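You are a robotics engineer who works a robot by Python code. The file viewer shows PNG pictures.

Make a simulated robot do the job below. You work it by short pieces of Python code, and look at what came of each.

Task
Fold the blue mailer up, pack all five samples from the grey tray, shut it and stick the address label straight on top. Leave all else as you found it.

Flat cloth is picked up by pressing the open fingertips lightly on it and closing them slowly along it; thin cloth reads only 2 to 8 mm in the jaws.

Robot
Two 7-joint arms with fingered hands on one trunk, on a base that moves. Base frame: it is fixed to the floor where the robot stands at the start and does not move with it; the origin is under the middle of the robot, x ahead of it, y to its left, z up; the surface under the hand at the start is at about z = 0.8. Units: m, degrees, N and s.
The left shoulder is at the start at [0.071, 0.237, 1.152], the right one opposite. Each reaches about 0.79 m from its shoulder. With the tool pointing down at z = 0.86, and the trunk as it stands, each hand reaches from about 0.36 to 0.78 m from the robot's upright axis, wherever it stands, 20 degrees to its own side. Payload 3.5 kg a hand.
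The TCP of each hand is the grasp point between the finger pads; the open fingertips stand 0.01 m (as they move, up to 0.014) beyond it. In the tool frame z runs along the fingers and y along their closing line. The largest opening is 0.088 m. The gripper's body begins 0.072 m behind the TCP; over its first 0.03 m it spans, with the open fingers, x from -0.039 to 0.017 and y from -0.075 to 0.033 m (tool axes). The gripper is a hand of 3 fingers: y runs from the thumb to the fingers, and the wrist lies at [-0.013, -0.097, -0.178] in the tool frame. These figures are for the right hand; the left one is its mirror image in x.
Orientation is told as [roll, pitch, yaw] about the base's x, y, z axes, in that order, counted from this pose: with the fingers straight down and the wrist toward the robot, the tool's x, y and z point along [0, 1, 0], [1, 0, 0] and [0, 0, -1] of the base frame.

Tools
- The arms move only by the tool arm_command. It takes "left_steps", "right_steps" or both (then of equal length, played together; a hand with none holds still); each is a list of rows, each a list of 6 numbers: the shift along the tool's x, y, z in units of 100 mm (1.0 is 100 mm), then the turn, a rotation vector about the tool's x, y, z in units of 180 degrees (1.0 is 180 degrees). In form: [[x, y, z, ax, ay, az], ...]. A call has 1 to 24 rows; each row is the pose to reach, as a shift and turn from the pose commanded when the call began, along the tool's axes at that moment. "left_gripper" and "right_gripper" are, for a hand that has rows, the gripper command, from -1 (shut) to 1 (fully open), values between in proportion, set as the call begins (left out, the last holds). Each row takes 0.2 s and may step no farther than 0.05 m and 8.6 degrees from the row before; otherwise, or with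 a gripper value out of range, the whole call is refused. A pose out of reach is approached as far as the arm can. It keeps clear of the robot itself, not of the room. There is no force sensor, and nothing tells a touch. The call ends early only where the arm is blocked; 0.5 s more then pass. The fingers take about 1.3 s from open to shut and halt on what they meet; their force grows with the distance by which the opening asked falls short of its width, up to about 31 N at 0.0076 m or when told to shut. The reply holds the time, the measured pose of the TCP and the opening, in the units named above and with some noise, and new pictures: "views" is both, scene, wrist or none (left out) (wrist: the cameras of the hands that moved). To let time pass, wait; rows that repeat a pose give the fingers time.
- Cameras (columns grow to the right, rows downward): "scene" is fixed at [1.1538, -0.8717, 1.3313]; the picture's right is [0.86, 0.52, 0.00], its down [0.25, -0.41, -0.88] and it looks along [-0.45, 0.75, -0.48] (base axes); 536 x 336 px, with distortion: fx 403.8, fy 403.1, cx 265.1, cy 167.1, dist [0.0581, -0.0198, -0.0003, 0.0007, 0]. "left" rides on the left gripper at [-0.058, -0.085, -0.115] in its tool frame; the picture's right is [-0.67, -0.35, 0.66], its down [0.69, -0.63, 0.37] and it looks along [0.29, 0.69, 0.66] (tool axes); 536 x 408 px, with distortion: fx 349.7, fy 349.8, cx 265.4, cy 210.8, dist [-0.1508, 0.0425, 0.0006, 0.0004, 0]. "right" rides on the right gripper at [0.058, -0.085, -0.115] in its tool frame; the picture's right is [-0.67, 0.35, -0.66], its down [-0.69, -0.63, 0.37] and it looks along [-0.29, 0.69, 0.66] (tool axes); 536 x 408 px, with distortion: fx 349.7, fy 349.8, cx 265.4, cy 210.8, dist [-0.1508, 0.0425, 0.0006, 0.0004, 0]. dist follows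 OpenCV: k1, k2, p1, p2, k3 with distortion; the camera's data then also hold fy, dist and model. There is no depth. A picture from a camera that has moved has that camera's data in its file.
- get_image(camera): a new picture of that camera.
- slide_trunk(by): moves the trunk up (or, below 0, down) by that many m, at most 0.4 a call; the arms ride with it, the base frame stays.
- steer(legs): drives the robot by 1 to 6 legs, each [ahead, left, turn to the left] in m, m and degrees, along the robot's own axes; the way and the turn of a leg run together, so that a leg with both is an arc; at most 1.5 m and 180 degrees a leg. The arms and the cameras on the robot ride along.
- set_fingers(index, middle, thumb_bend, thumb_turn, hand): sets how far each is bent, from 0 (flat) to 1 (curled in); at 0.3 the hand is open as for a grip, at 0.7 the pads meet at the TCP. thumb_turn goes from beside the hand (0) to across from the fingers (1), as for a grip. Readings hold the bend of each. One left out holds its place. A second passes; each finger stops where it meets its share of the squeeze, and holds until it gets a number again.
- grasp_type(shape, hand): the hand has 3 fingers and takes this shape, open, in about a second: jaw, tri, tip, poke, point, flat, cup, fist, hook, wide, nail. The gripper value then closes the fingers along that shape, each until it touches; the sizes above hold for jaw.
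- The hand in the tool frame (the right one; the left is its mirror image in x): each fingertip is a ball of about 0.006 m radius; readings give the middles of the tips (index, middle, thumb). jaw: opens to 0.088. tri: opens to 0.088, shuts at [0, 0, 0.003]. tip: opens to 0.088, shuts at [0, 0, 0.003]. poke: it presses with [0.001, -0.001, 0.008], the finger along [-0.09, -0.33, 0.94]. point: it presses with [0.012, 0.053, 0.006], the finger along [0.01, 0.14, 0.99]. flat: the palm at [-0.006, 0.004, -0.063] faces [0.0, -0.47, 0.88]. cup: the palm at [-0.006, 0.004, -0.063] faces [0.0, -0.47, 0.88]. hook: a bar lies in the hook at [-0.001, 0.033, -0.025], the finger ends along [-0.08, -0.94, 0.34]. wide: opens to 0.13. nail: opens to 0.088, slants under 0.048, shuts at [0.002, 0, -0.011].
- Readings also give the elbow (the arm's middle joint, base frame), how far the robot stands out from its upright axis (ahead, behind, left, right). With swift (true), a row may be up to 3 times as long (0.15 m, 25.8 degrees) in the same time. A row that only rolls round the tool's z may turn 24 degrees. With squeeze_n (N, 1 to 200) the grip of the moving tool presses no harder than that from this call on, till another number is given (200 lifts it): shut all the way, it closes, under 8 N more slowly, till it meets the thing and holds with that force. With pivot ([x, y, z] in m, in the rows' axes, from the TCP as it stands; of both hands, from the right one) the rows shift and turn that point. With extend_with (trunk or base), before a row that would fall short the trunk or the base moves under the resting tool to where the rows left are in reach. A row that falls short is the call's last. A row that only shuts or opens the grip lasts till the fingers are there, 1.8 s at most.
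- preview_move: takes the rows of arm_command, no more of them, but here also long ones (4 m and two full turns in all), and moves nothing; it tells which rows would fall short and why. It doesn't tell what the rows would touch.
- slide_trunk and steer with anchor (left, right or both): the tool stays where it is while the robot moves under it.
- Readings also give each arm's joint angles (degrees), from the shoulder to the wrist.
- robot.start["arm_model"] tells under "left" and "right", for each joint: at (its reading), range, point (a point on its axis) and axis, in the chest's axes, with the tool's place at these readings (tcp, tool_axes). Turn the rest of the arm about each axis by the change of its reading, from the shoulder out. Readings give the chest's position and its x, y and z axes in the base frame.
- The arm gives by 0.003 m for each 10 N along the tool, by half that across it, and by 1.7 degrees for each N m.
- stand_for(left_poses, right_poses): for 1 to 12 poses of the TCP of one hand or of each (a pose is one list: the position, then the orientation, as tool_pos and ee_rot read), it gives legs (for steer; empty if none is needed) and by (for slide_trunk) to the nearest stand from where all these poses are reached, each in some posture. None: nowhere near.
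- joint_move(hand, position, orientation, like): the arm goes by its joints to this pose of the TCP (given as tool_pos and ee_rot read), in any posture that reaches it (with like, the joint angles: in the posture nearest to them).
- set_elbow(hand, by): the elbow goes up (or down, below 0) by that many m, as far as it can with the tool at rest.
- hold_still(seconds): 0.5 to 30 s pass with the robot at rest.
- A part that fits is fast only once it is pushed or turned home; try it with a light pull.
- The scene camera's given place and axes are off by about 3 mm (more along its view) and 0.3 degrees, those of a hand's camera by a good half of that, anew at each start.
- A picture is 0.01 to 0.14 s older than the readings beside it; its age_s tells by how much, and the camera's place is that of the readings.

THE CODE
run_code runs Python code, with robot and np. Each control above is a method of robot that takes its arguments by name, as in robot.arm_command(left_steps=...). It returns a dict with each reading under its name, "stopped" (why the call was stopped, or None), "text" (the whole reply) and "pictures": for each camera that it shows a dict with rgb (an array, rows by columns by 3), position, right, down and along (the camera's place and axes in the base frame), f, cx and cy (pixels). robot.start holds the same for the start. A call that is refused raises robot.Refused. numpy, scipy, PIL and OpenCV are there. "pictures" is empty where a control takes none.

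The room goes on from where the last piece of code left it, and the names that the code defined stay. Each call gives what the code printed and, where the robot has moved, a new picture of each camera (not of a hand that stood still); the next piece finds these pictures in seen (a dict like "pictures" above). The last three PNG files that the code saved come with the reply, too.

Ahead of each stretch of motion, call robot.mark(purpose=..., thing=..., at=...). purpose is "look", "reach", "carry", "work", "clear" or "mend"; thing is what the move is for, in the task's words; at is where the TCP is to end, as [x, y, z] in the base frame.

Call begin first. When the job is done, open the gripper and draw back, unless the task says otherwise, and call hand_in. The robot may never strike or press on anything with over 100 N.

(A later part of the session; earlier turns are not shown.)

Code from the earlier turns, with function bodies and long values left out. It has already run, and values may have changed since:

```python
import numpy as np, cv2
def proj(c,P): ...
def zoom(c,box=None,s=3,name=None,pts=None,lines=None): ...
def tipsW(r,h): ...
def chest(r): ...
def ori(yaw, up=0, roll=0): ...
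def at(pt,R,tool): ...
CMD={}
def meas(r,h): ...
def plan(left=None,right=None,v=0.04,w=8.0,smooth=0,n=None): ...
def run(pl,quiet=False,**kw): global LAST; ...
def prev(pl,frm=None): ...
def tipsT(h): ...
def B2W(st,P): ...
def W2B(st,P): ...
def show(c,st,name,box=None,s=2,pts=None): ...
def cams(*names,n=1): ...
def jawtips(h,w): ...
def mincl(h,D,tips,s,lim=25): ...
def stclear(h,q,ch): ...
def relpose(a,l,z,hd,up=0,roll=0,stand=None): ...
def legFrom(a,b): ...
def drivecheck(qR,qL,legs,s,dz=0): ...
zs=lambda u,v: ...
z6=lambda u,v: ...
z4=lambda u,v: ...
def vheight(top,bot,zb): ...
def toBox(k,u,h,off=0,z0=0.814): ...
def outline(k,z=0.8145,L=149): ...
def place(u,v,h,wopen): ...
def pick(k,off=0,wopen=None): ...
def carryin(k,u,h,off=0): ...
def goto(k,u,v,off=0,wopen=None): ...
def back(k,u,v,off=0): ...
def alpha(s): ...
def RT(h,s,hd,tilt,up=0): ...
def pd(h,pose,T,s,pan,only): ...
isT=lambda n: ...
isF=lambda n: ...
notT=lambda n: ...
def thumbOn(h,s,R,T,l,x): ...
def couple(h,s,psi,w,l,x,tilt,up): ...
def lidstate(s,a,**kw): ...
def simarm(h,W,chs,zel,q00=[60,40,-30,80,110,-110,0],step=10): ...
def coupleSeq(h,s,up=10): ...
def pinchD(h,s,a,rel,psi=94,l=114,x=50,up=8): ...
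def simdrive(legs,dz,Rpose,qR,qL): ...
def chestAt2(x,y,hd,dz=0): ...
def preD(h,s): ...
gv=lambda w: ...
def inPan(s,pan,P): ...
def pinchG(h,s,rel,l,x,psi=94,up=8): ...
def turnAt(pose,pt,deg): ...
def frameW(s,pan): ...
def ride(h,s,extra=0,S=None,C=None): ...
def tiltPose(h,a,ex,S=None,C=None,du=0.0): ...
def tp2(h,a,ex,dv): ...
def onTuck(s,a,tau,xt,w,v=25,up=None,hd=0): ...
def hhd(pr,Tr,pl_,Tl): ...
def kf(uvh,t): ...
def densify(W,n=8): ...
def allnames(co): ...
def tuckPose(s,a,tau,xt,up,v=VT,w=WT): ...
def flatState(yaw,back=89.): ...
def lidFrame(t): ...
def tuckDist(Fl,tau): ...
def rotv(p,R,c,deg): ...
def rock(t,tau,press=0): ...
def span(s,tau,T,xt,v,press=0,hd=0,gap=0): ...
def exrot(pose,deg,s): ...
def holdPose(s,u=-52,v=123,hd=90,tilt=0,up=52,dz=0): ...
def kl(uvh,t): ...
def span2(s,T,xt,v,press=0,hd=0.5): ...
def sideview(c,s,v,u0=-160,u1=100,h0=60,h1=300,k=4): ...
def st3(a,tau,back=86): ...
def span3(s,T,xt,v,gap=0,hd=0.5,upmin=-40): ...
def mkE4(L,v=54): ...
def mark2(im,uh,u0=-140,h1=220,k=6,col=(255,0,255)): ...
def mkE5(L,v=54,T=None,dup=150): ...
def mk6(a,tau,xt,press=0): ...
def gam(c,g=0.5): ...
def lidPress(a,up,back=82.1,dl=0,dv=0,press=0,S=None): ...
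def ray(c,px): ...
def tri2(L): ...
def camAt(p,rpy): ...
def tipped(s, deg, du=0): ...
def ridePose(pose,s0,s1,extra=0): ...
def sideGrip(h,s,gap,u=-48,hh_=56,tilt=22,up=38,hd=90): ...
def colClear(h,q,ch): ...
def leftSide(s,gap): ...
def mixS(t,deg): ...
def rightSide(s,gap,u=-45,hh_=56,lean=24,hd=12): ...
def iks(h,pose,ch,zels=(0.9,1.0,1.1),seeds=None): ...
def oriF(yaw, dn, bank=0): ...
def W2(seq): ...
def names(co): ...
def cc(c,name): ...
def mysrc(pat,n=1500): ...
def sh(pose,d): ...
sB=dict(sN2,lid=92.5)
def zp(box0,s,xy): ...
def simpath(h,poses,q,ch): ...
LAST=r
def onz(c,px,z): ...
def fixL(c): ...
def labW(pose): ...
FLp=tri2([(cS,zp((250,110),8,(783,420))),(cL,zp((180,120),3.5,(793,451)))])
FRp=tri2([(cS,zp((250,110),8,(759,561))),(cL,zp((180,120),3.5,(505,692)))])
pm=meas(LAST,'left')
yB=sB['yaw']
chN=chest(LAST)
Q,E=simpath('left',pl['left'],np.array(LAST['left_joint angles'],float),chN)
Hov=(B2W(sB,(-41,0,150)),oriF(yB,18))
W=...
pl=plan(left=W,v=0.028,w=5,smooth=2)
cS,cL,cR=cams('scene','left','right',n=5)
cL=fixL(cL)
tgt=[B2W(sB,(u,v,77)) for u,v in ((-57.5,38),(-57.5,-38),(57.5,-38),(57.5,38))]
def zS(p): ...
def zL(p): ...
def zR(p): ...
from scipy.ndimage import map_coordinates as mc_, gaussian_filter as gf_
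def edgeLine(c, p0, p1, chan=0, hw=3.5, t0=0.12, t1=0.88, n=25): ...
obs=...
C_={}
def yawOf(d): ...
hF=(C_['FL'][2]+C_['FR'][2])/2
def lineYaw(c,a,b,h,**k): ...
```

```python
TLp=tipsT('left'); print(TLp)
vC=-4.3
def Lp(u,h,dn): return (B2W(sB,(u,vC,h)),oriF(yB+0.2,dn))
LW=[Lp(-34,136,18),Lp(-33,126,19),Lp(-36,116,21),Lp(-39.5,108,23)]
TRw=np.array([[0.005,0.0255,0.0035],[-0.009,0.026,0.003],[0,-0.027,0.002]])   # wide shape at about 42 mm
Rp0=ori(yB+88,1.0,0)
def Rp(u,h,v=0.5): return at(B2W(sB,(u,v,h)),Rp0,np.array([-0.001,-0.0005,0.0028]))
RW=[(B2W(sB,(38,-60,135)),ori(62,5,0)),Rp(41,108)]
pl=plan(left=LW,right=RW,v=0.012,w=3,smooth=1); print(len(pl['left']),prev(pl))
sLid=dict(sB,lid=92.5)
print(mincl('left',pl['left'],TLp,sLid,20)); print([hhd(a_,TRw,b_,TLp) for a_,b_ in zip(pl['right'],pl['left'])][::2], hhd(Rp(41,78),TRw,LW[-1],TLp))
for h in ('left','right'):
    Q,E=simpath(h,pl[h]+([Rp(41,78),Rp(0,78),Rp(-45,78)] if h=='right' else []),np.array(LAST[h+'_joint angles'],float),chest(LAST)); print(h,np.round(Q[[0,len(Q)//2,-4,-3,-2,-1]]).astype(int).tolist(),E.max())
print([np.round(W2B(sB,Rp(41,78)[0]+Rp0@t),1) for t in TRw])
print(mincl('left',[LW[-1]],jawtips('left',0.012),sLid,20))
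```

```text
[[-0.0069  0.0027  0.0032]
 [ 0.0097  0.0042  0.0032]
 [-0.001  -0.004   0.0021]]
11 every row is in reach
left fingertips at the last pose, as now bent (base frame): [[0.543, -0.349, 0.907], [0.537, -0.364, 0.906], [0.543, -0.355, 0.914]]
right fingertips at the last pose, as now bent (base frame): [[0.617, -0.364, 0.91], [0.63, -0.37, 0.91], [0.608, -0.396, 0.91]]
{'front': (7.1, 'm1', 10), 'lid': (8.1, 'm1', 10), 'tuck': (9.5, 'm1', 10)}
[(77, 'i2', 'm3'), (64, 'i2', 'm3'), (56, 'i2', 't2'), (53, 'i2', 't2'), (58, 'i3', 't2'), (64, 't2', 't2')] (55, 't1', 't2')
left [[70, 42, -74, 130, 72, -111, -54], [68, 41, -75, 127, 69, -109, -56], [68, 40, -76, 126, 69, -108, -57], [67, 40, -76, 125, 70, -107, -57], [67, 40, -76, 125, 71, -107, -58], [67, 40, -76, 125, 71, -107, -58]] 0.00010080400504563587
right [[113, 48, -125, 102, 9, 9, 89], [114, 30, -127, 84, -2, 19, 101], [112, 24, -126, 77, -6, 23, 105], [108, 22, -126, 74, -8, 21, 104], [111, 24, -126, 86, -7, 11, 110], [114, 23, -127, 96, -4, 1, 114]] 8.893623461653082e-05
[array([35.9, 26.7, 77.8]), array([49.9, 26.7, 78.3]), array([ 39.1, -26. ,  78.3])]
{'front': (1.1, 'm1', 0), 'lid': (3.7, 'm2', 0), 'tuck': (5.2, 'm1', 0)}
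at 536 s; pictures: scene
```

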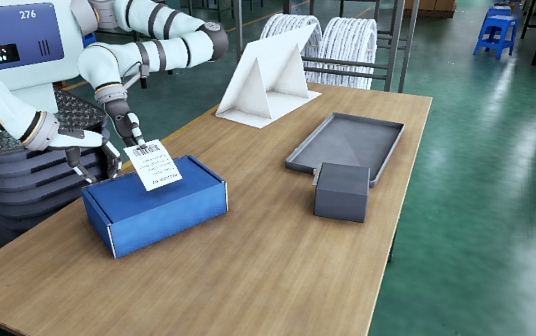

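```python
robot.mark(purpose='carry',thing='address label',at=[float(x) for x in LW[-1][0]])
r=run(pl,right_gripper=2*0.033/0.13-1)
cS,cL,cR=cams('scene','left','right',n=4); cL=fixL(cL)
tgt=[B2W(sB,(u+1,v,hh_)) for u,v,hh_ in ((-57.5,38,74),(-57.5,-38,74),(57.5,-38,76.5),(57.5,38,76.5))]
print([np.round(W2B(sB,t),1) for t in tipsW(LAST,'right')],tipsT('right'))
zoom(cL,(130,60,536,408),2.6,'/tmp/zl.png',pts=tgt); zoom(cS,(60,110,260,270),5,'/tmp/now_s.png',pts=tgt); zoom(cR,(0,50,400,408),2.6,'/tmp/zr.png',pts=tgt)
```

```text
> left joints allow a turn about the tool's z of: [130.0, -170.0]
  > right joints allow a turn about the tool's z of: [50.0, -60.0]
left t 539.3 [ 0.5398 -0.3554  0.9103] [ -1.   66.4 157.2] err mm [-0.5  0.8 -0.5] deg 0.8 w 0.0 q [  68   41  -76  126   72 -107  -58]
right t 539.3 [ 0.6154 -0.3824  0.9125] [ 0.3 -1.2 66.1] err mm [-0.7 -1.6 -1.1] deg 0.4 w 0.0333 q [ 115   22 -131   78    9   22   93]
[array([ 35.4,  21.9, 107.9]), array([ 50.2,  20.8, 107.1]), array([ 38.8, -22.7, 107.1])] [[ 0.0054  0.0225  0.0023]
 [-0.0095  0.0219  0.003 ]
 [ 0.0003 -0.022   0.0021]]
at 539 s; pictures: scene, right, left, zl.png, now_s.png, zr.png
```

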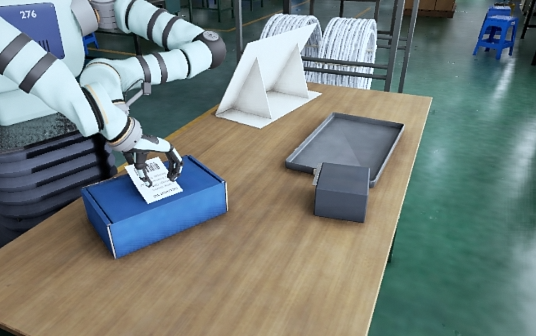

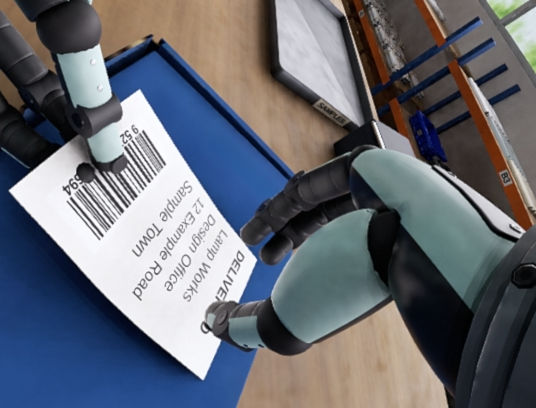

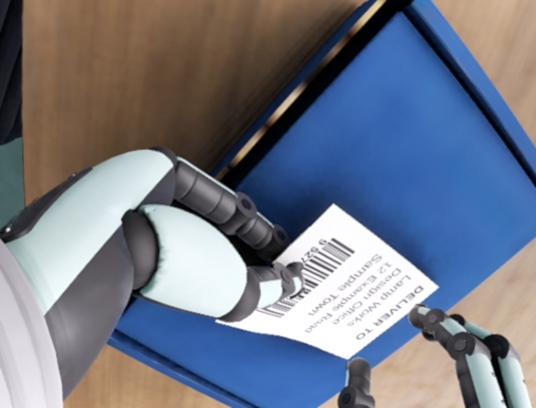

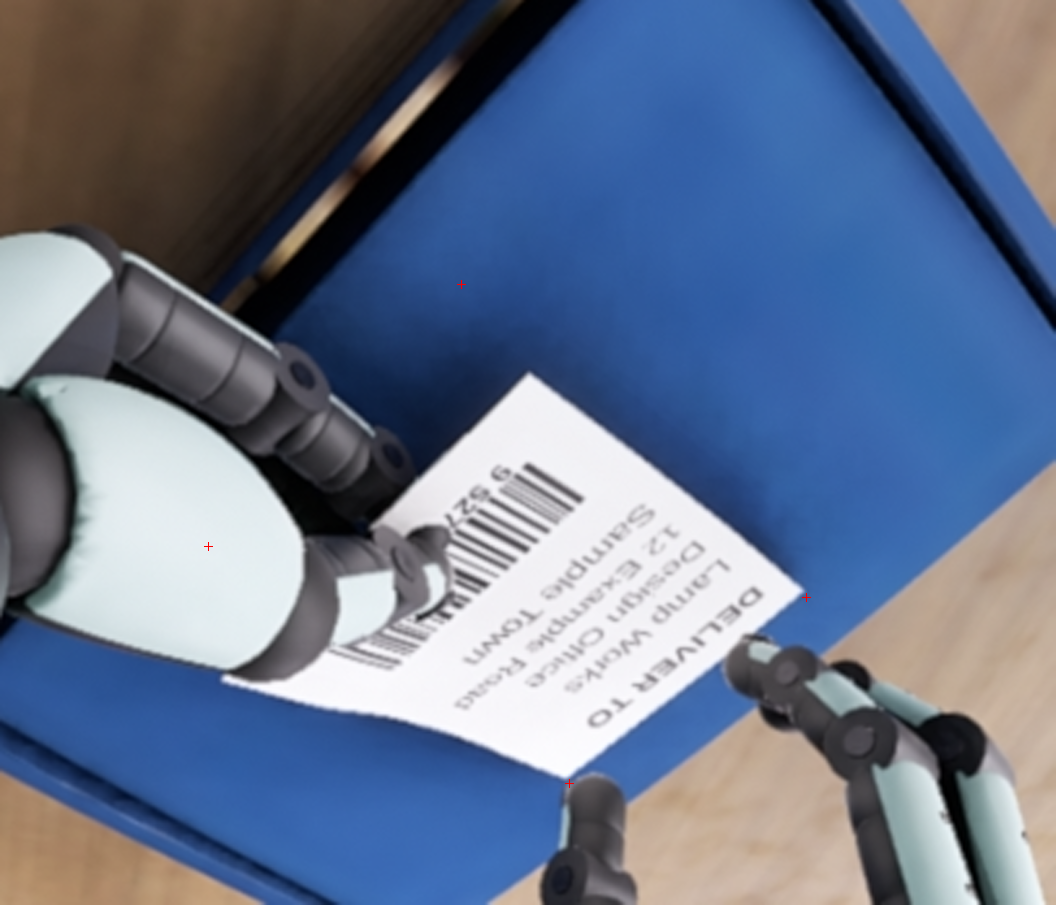

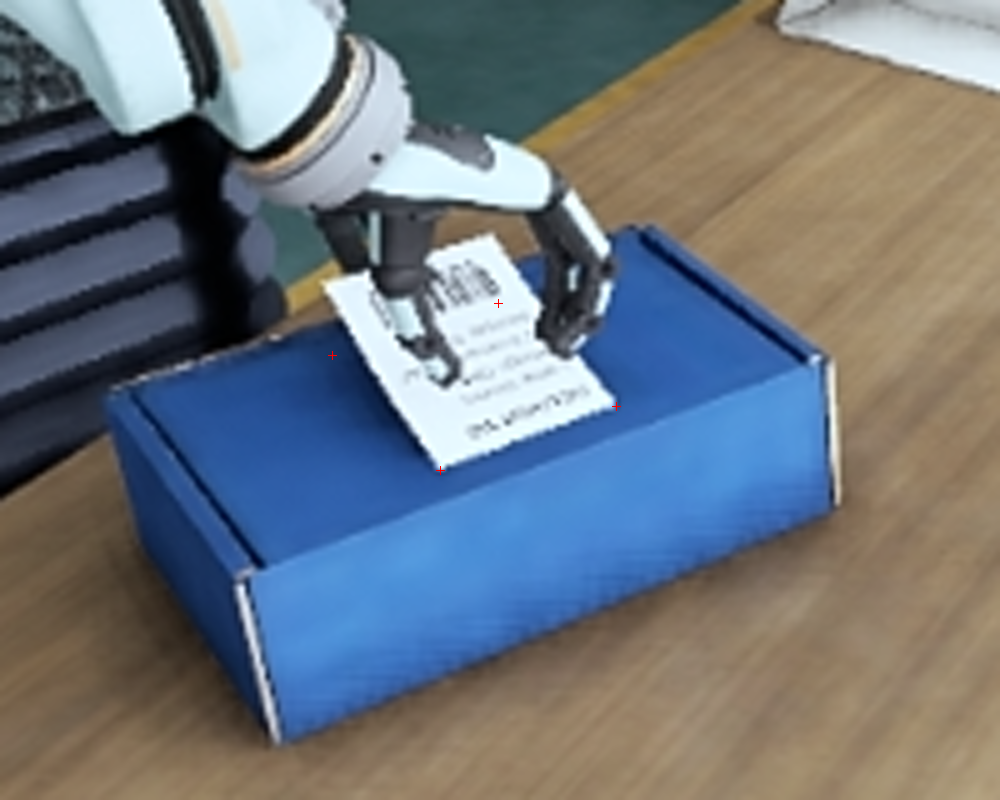

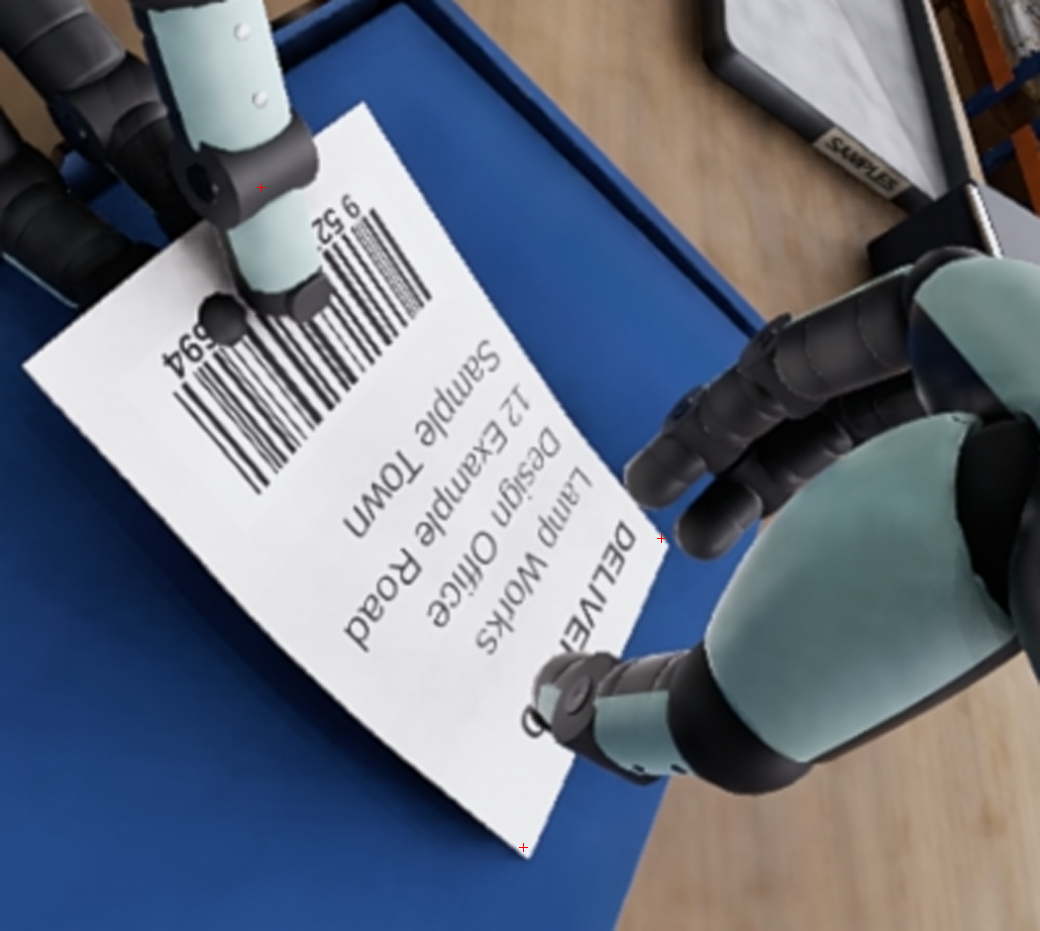

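```python
RW=[Rp(42,90),Rp(42,79)]
robot.mark(purpose='work',thing='address label: press it onto the lid',at=[float(x) for x in RW[-1][0]])
r=run(plan(left=[Lp(-38.2,107.5,23)],right=RW,v=0.007,w=3))
cS,cL,cR=cams('scene','left','right',n=4); cL=fixL(cL)
print([np.round(W2B(sB,t),1) for t in tipsW(LAST,'right')],tipsT('right'))
zoom(cL,(130,60,536,408),2.6,'/tmp/zl.png',pts=tgt); show(cS,sB,'/tmp/now_s.png',(60,110,260,270),5,pts=tgt); zoom(cR,(0,50,400,408),2.6,'/tmp/zr.png',pts=tgt)
```

```text
> left joints allow a turn about the tool's z of: [130.0, -170.0]
  > right joints allow a turn about the tool's z of: [60.0, -50.0]
left t 540.9 [ 0.5396 -0.3562  0.9091] [ -1.1  66.4 157.1] err mm [-1.9  0.5 -1.2] deg 0.8 w 0.0 q [  68   40  -76  125   72 -107  -58]
right t 540.9 [ 0.6169 -0.3799  0.8897] [ 0.2 -1.  66. ] err mm [-0.2  1.2  5.1] deg 0.3 w 0.0331 q [ 112   20 -131   75    9   22   93]
[array([35.9, 24.8, 85. ]), array([50.8, 23.6, 84.2]), array([ 39.3, -19.4,  84.3])] [[ 0.0054  0.0225  0.0023]
 [-0.0095  0.0219  0.003 ]
 [ 0.0003 -0.0215  0.0022]]
at 541 s; pictures: scene, right, zl.png, now_s.png, zr.png
```

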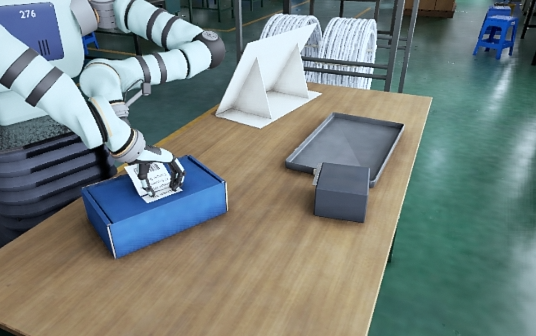

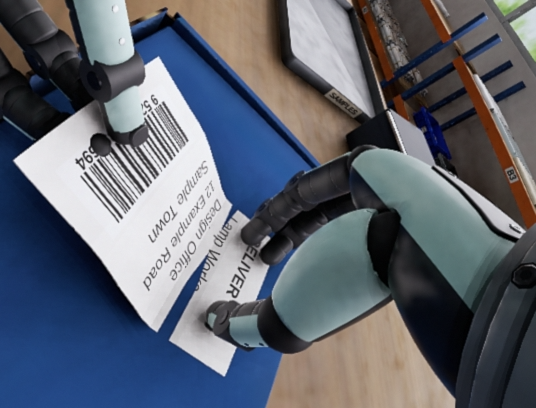

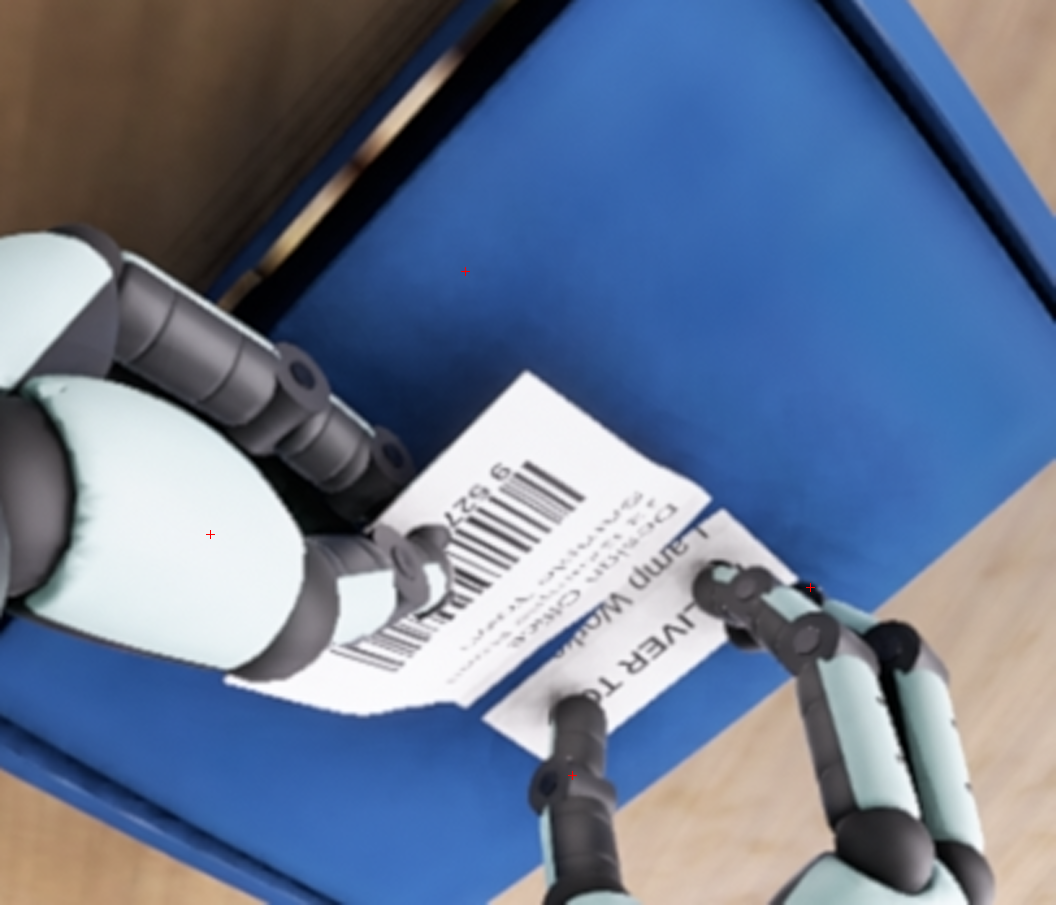

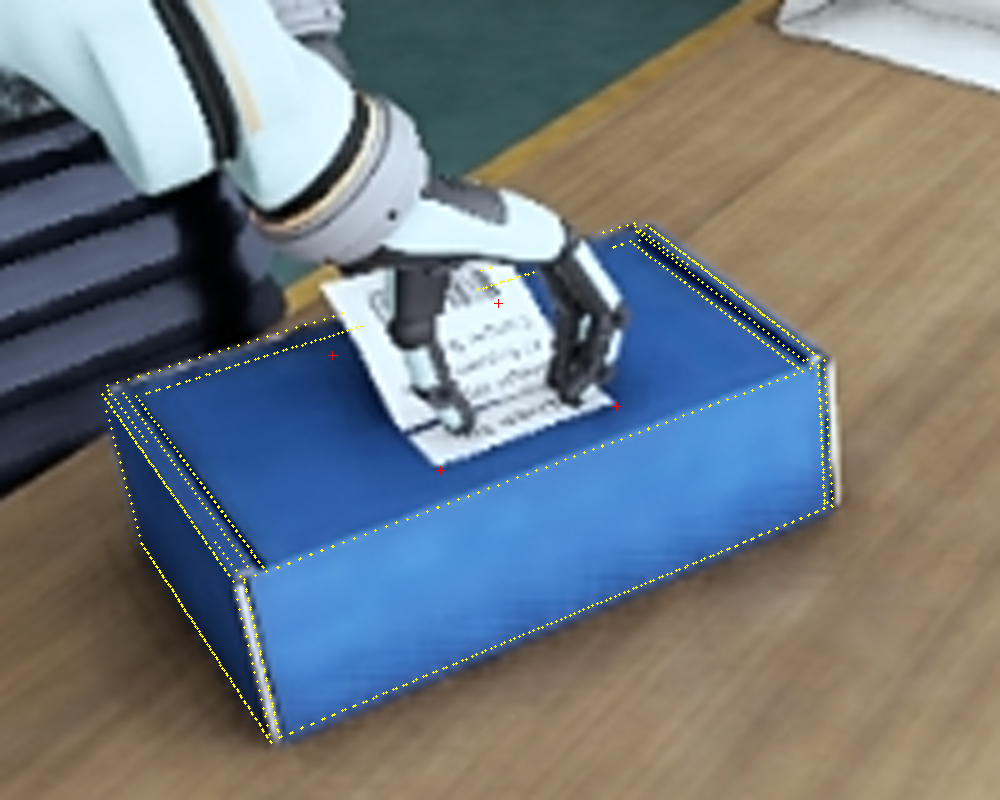

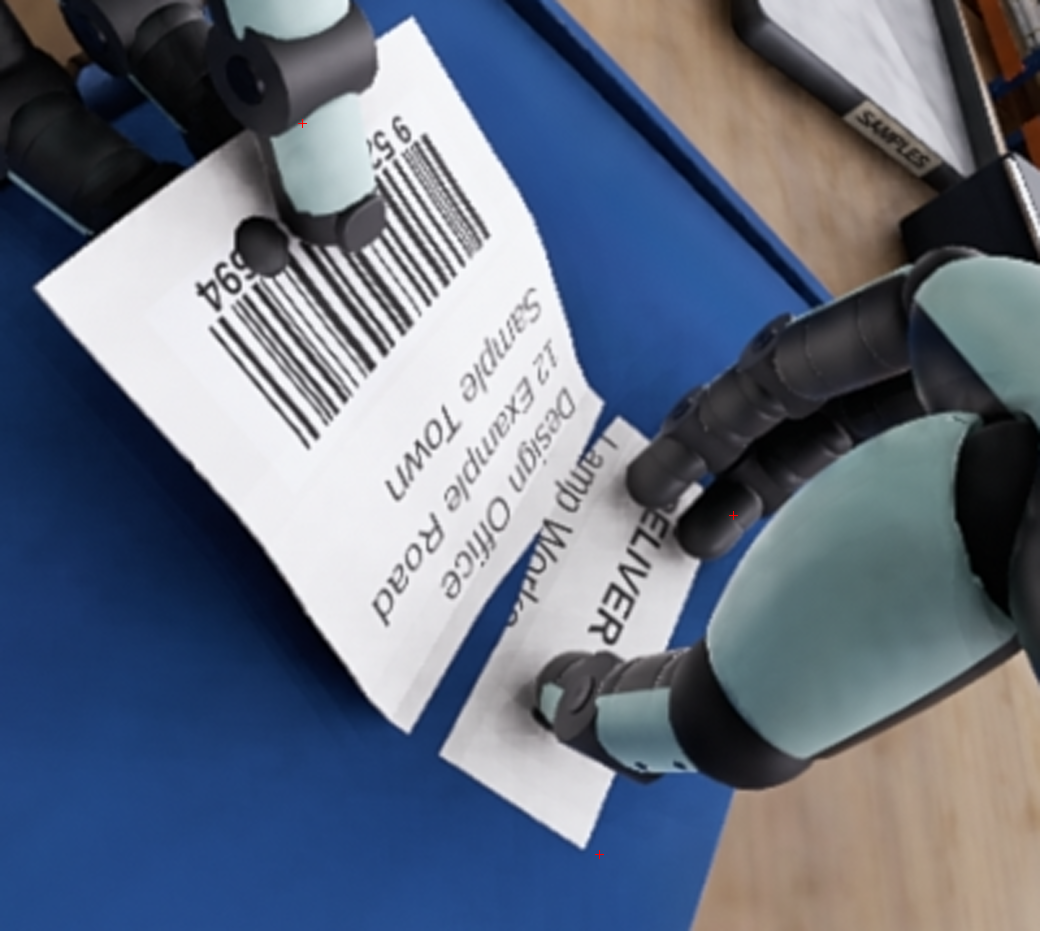

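```python
def Lq(u,v,h,dn,dy=0): return (B2W(sB,(u,v,h)),oriF(yB+0.2+dy,dn))
LW=[Lq(-50,vC,108.5,25),Lq(-64,vC,110,28),Lq(-73,18,124,33),Lq(-68,85,150,36,-4)]
pl=plan(left=LW,v=0.014,w=3,smooth=1); print(len(pl['left']),prev(pl))
Q,E=simpath('left',pl['left'],np.array(LAST['left_joint angles'],float),chest(LAST))
print([(colClear('left',q,chest(LAST))[0],round(stclear('left',q,chest(LAST)),3)) for q in Q[::2]],np.round(Q[-1]),E.max())
print(mincl('left',[CMD['left']]+pl['left'],jawtips('left',0.010),sLid,20))
print(hhd(Rp(-45,80),tipsT('right'),LW[-1],jawtips('left',0.01)))
```

```text
10 every row is in reach
left fingertips at the last pose, as now bent (base frame): [[0.55, -0.256, 0.949], [0.543, -0.27, 0.948], [0.551, -0.262, 0.955]]
[(np.float64(0.077), 0.144), (np.float64(0.074), 0.138), (np.float64(0.084), 0.119), (np.float64(0.098), 0.097), (np.float64(0.116), 0.081)] [  68.   61.  -66.  132.   94. -100.  -78.] 8.917142686338704e-05
{'front': (1.8, 'm1', 0), 'lid': (3.7, 'm1', 0), 'tuck': (4.7, 'm1', 0)}
(34, 'i1', 'm3')
at 541 s; pictures: scene
```

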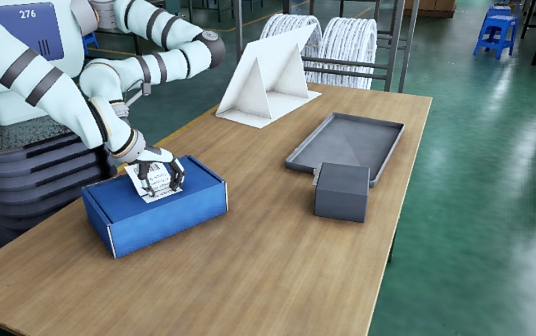

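```python
robot.mark(purpose='clear',thing='address label: let go of the near end',at=[float(x) for x in LW[-1][0]])
r=run({'left':[CMD['left']]},left_gripper=gv(0.010))
if r['left_grip_width']>0.006:
    r=run(pl)
cS,cL,cR=cams('scene','left','right',n=4); cL=fixL(cL)
zoom(cL,None,2,'/tmp/zl.png',pts=tgt); show(cS,sB,'/tmp/now_s.png',(60,110,260,270),5,pts=tgt); zoom(cR,(0,50,400,408),2.6,'/tmp/zr.png',pts=tgt)
```

```text
> left joints allow a turn about the tool's z of: [130.0, -170.0]
left t 542.9 [ 0.54   -0.3562  0.909 ] [ -1.1  66.4 157.2] err mm [-1.5  0.5 -1.3] deg 0.8 w 0.0119 q [  68   40  -76  125   72 -107  -58]
  > left joints allow a turn about the tool's z of: [130.0, -180.0]
left t 545.5 [ 0.5461 -0.2633  0.9531] [ -0.4  53.5 153.5] err mm [-0.8 -0.6  0.3] deg 0.8 w 0.0119 q [  69   62  -66  132   95 -100  -78]
at 545 s; pictures: scene, left, zl.png, now_s.png, zr.png
```

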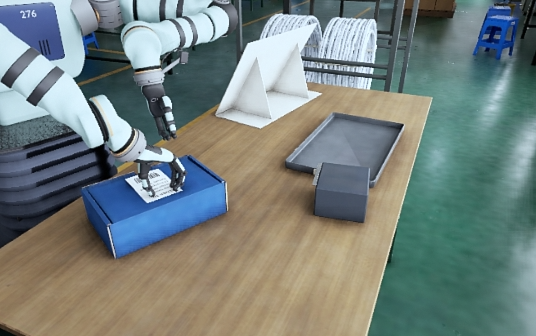

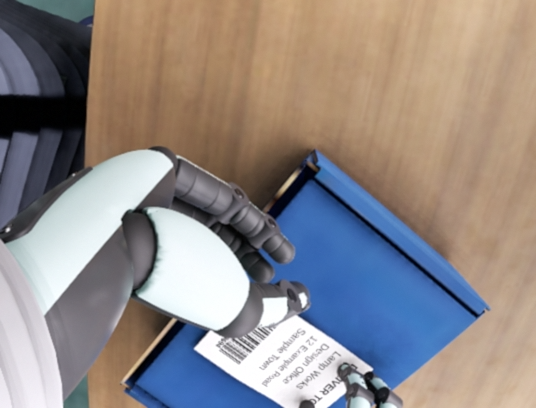

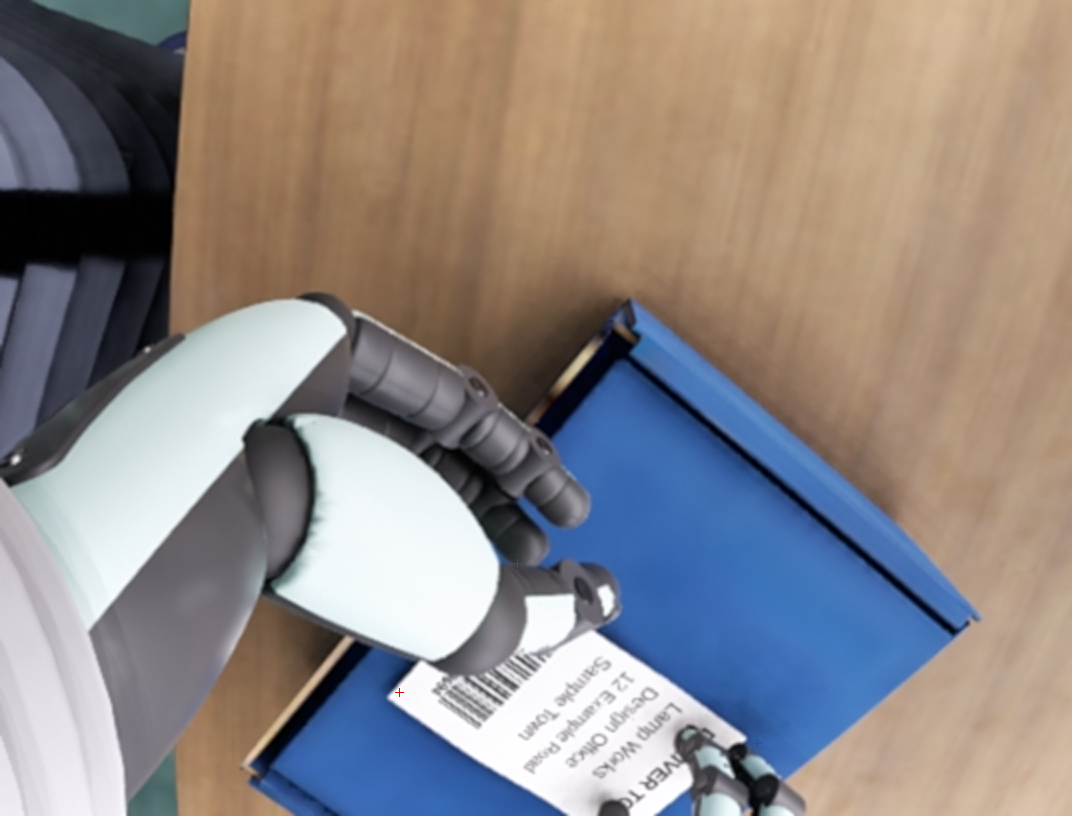

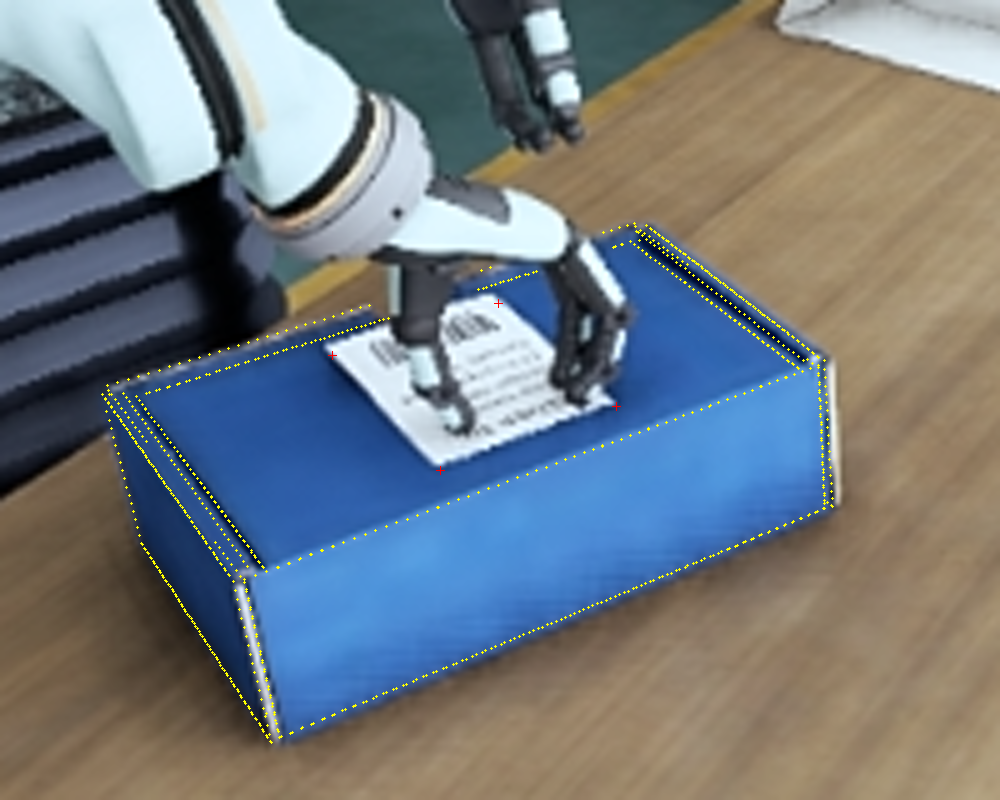

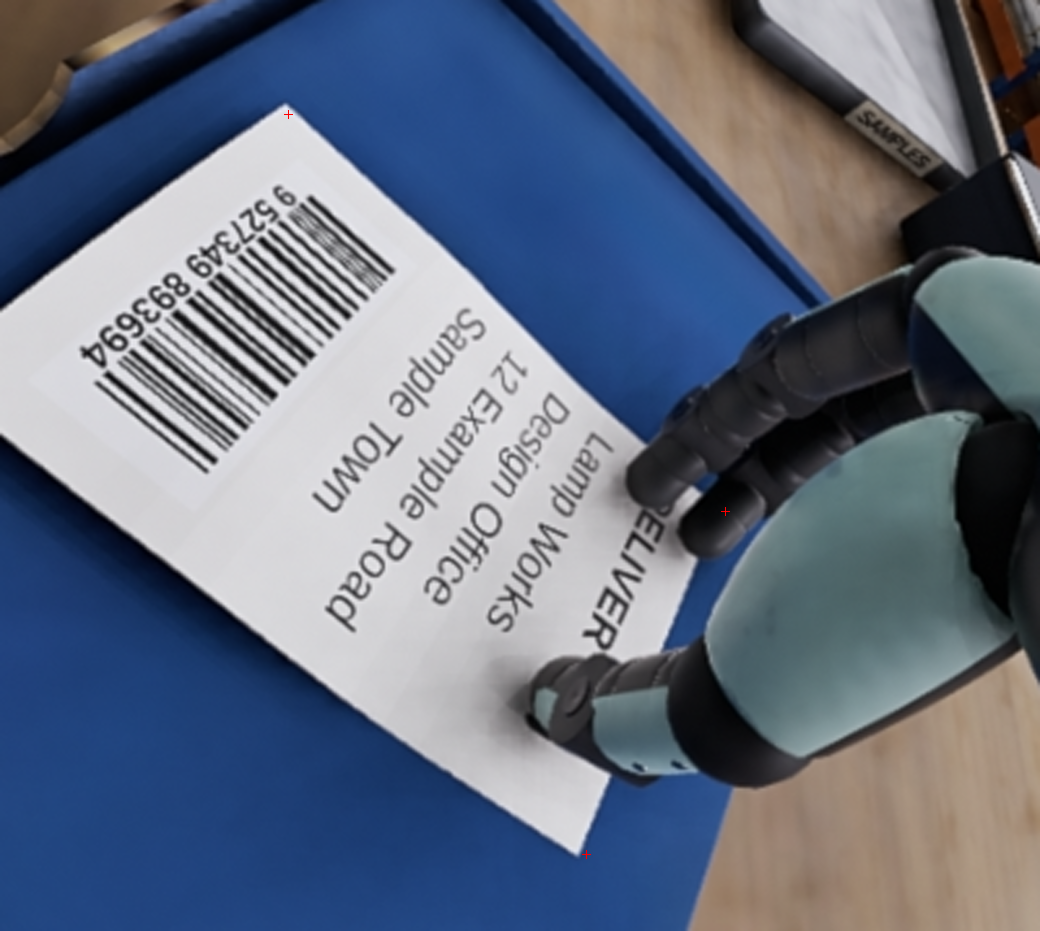

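```python
RW=[Rp(38,80.5),Rp(18,80.3)]
robot.mark(purpose='work',thing='address label: smooth it down',at=[float(x) for x in Rp(-46,78)[0]])
r=run(plan(right=RW,v=0.005,w=3))
cS,cL,cR=cams('scene','left','right',n=4); cL=fixL(cL)
print([np.round(W2B(sB,t),1) for t in tipsW(LAST,'right')])
zoom(cL,None,2,'/tmp/zl.png',pts=tgt); show(cS,sB,'/tmp/now_s.png',(60,110,260,270),5,pts=tgt); zoom(cR,(0,50,400,408),2.6,'/tmp/zr.png',pts=tgt)
```

```text
> right joints allow a turn about the tool's z of: [70.0, -70.0]
right t 547.1 [ 0.5961 -0.3715  0.888 ] [ 0.2 -1.1 66.1] err mm [1.3 0.8 2.1] deg 0.3 w 0.0284 q [ 113   22 -130   82   11   16   93]
[array([13.3, 19.4, 83.6]), array([28.7, 22.4, 83.8]), array([ 17.1, -13.2,  83.7])]
at 547 s; pictures: scene, right, zl.png, now_s.png, zr.png
```

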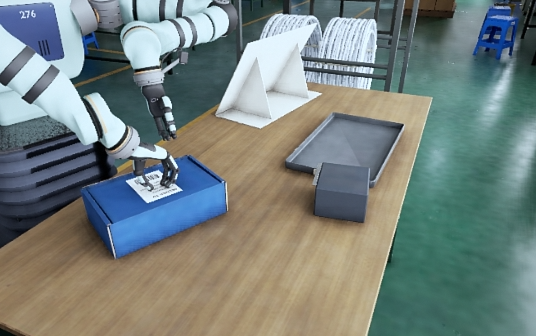

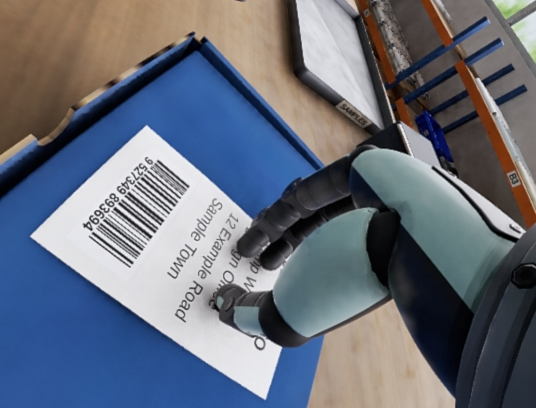

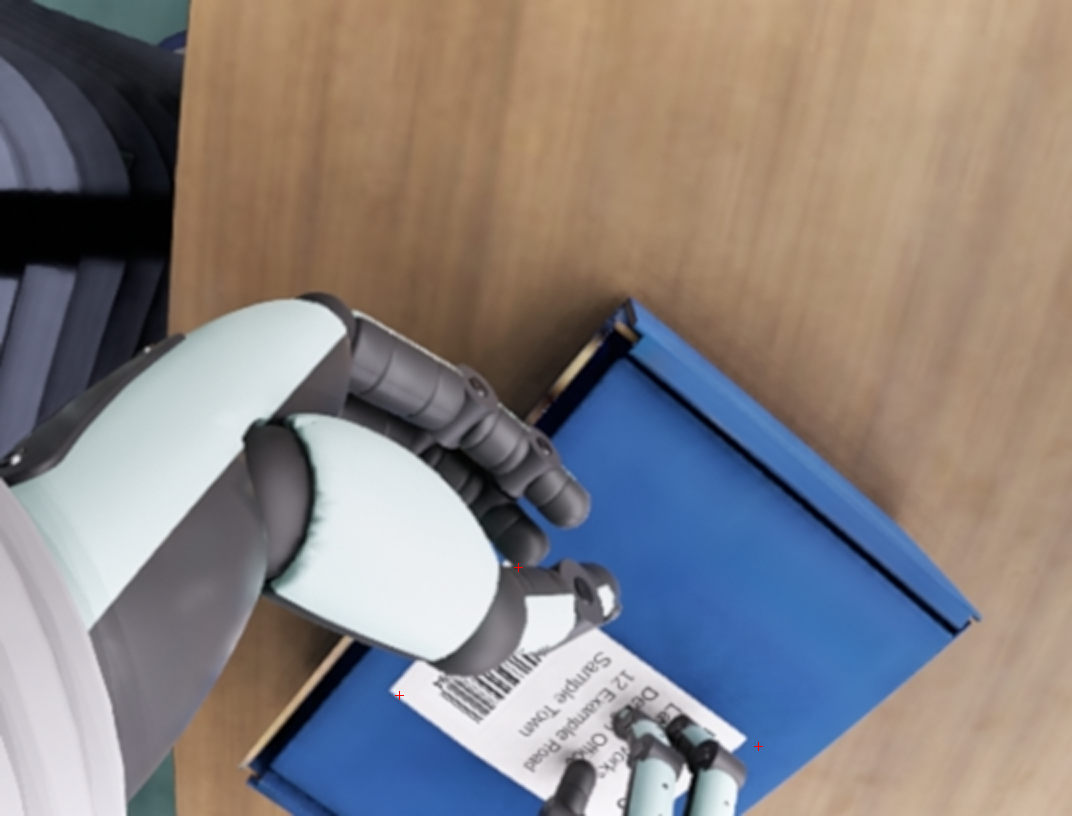

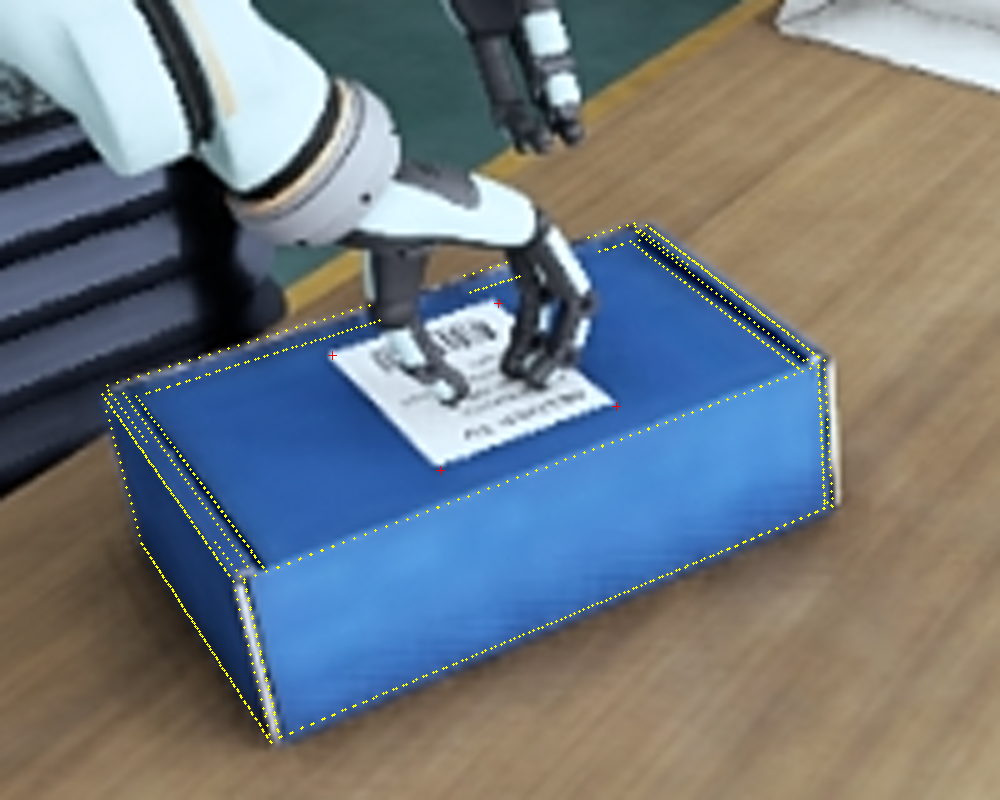

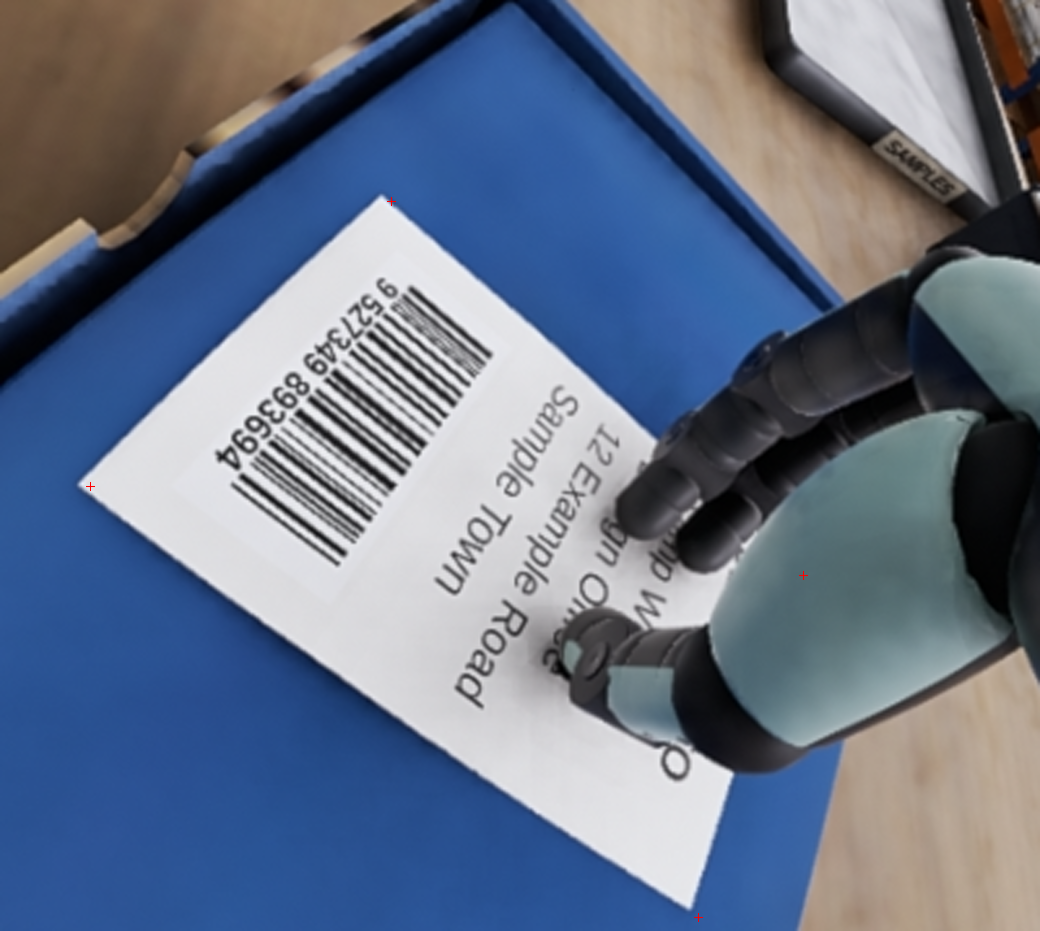

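```python
RW=[Rp(0,79.3),Rp(-25,78.2),Rp(-44,77.3)]
pl=plan(right=RW,v=0.006,w=3); print(hhd(RW[-1],tipsT('right'),CMD['left'],tipsT('left')))
robot.mark(purpose='work',thing='address label: smooth it down',at=[float(x) for x in RW[-1][0]])
r=run(pl)
cS,cL,cR=cams('scene','left','right',n=4); cL=fixL(cL)
print([np.round(W2B(sB,t),1) for t in tipsW(LAST,'right')])
zoom(cL,None,2,'/tmp/zl.png',pts=tgt); show(cS,sB,'/tmp/now_s.png',(60,110,260,270),5,pts=tgt); zoom(cR,(0,50,400,408),2.6,'/tmp/zr.png',pts=tgt)
```

```text
(36, 'i1', 'm3')
  > right joints allow a turn about the tool's z of: [90.0, -110.0]
right t 550.0 [ 0.5365 -0.3471  0.8866] [ 0.1 -1.  66.1] err mm [-0.7  2.2  3.7] deg 0.2 w 0.0331 q [ 115   23 -127   96   15    1   96]
[array([-50.4,  26.1,  81. ]), array([-36.3,  24.5,  80.4]), array([-48.7, -18.1,  81.9])]
at 550 s; pictures: scene, right, zl.png, now_s.png, zr.png
```

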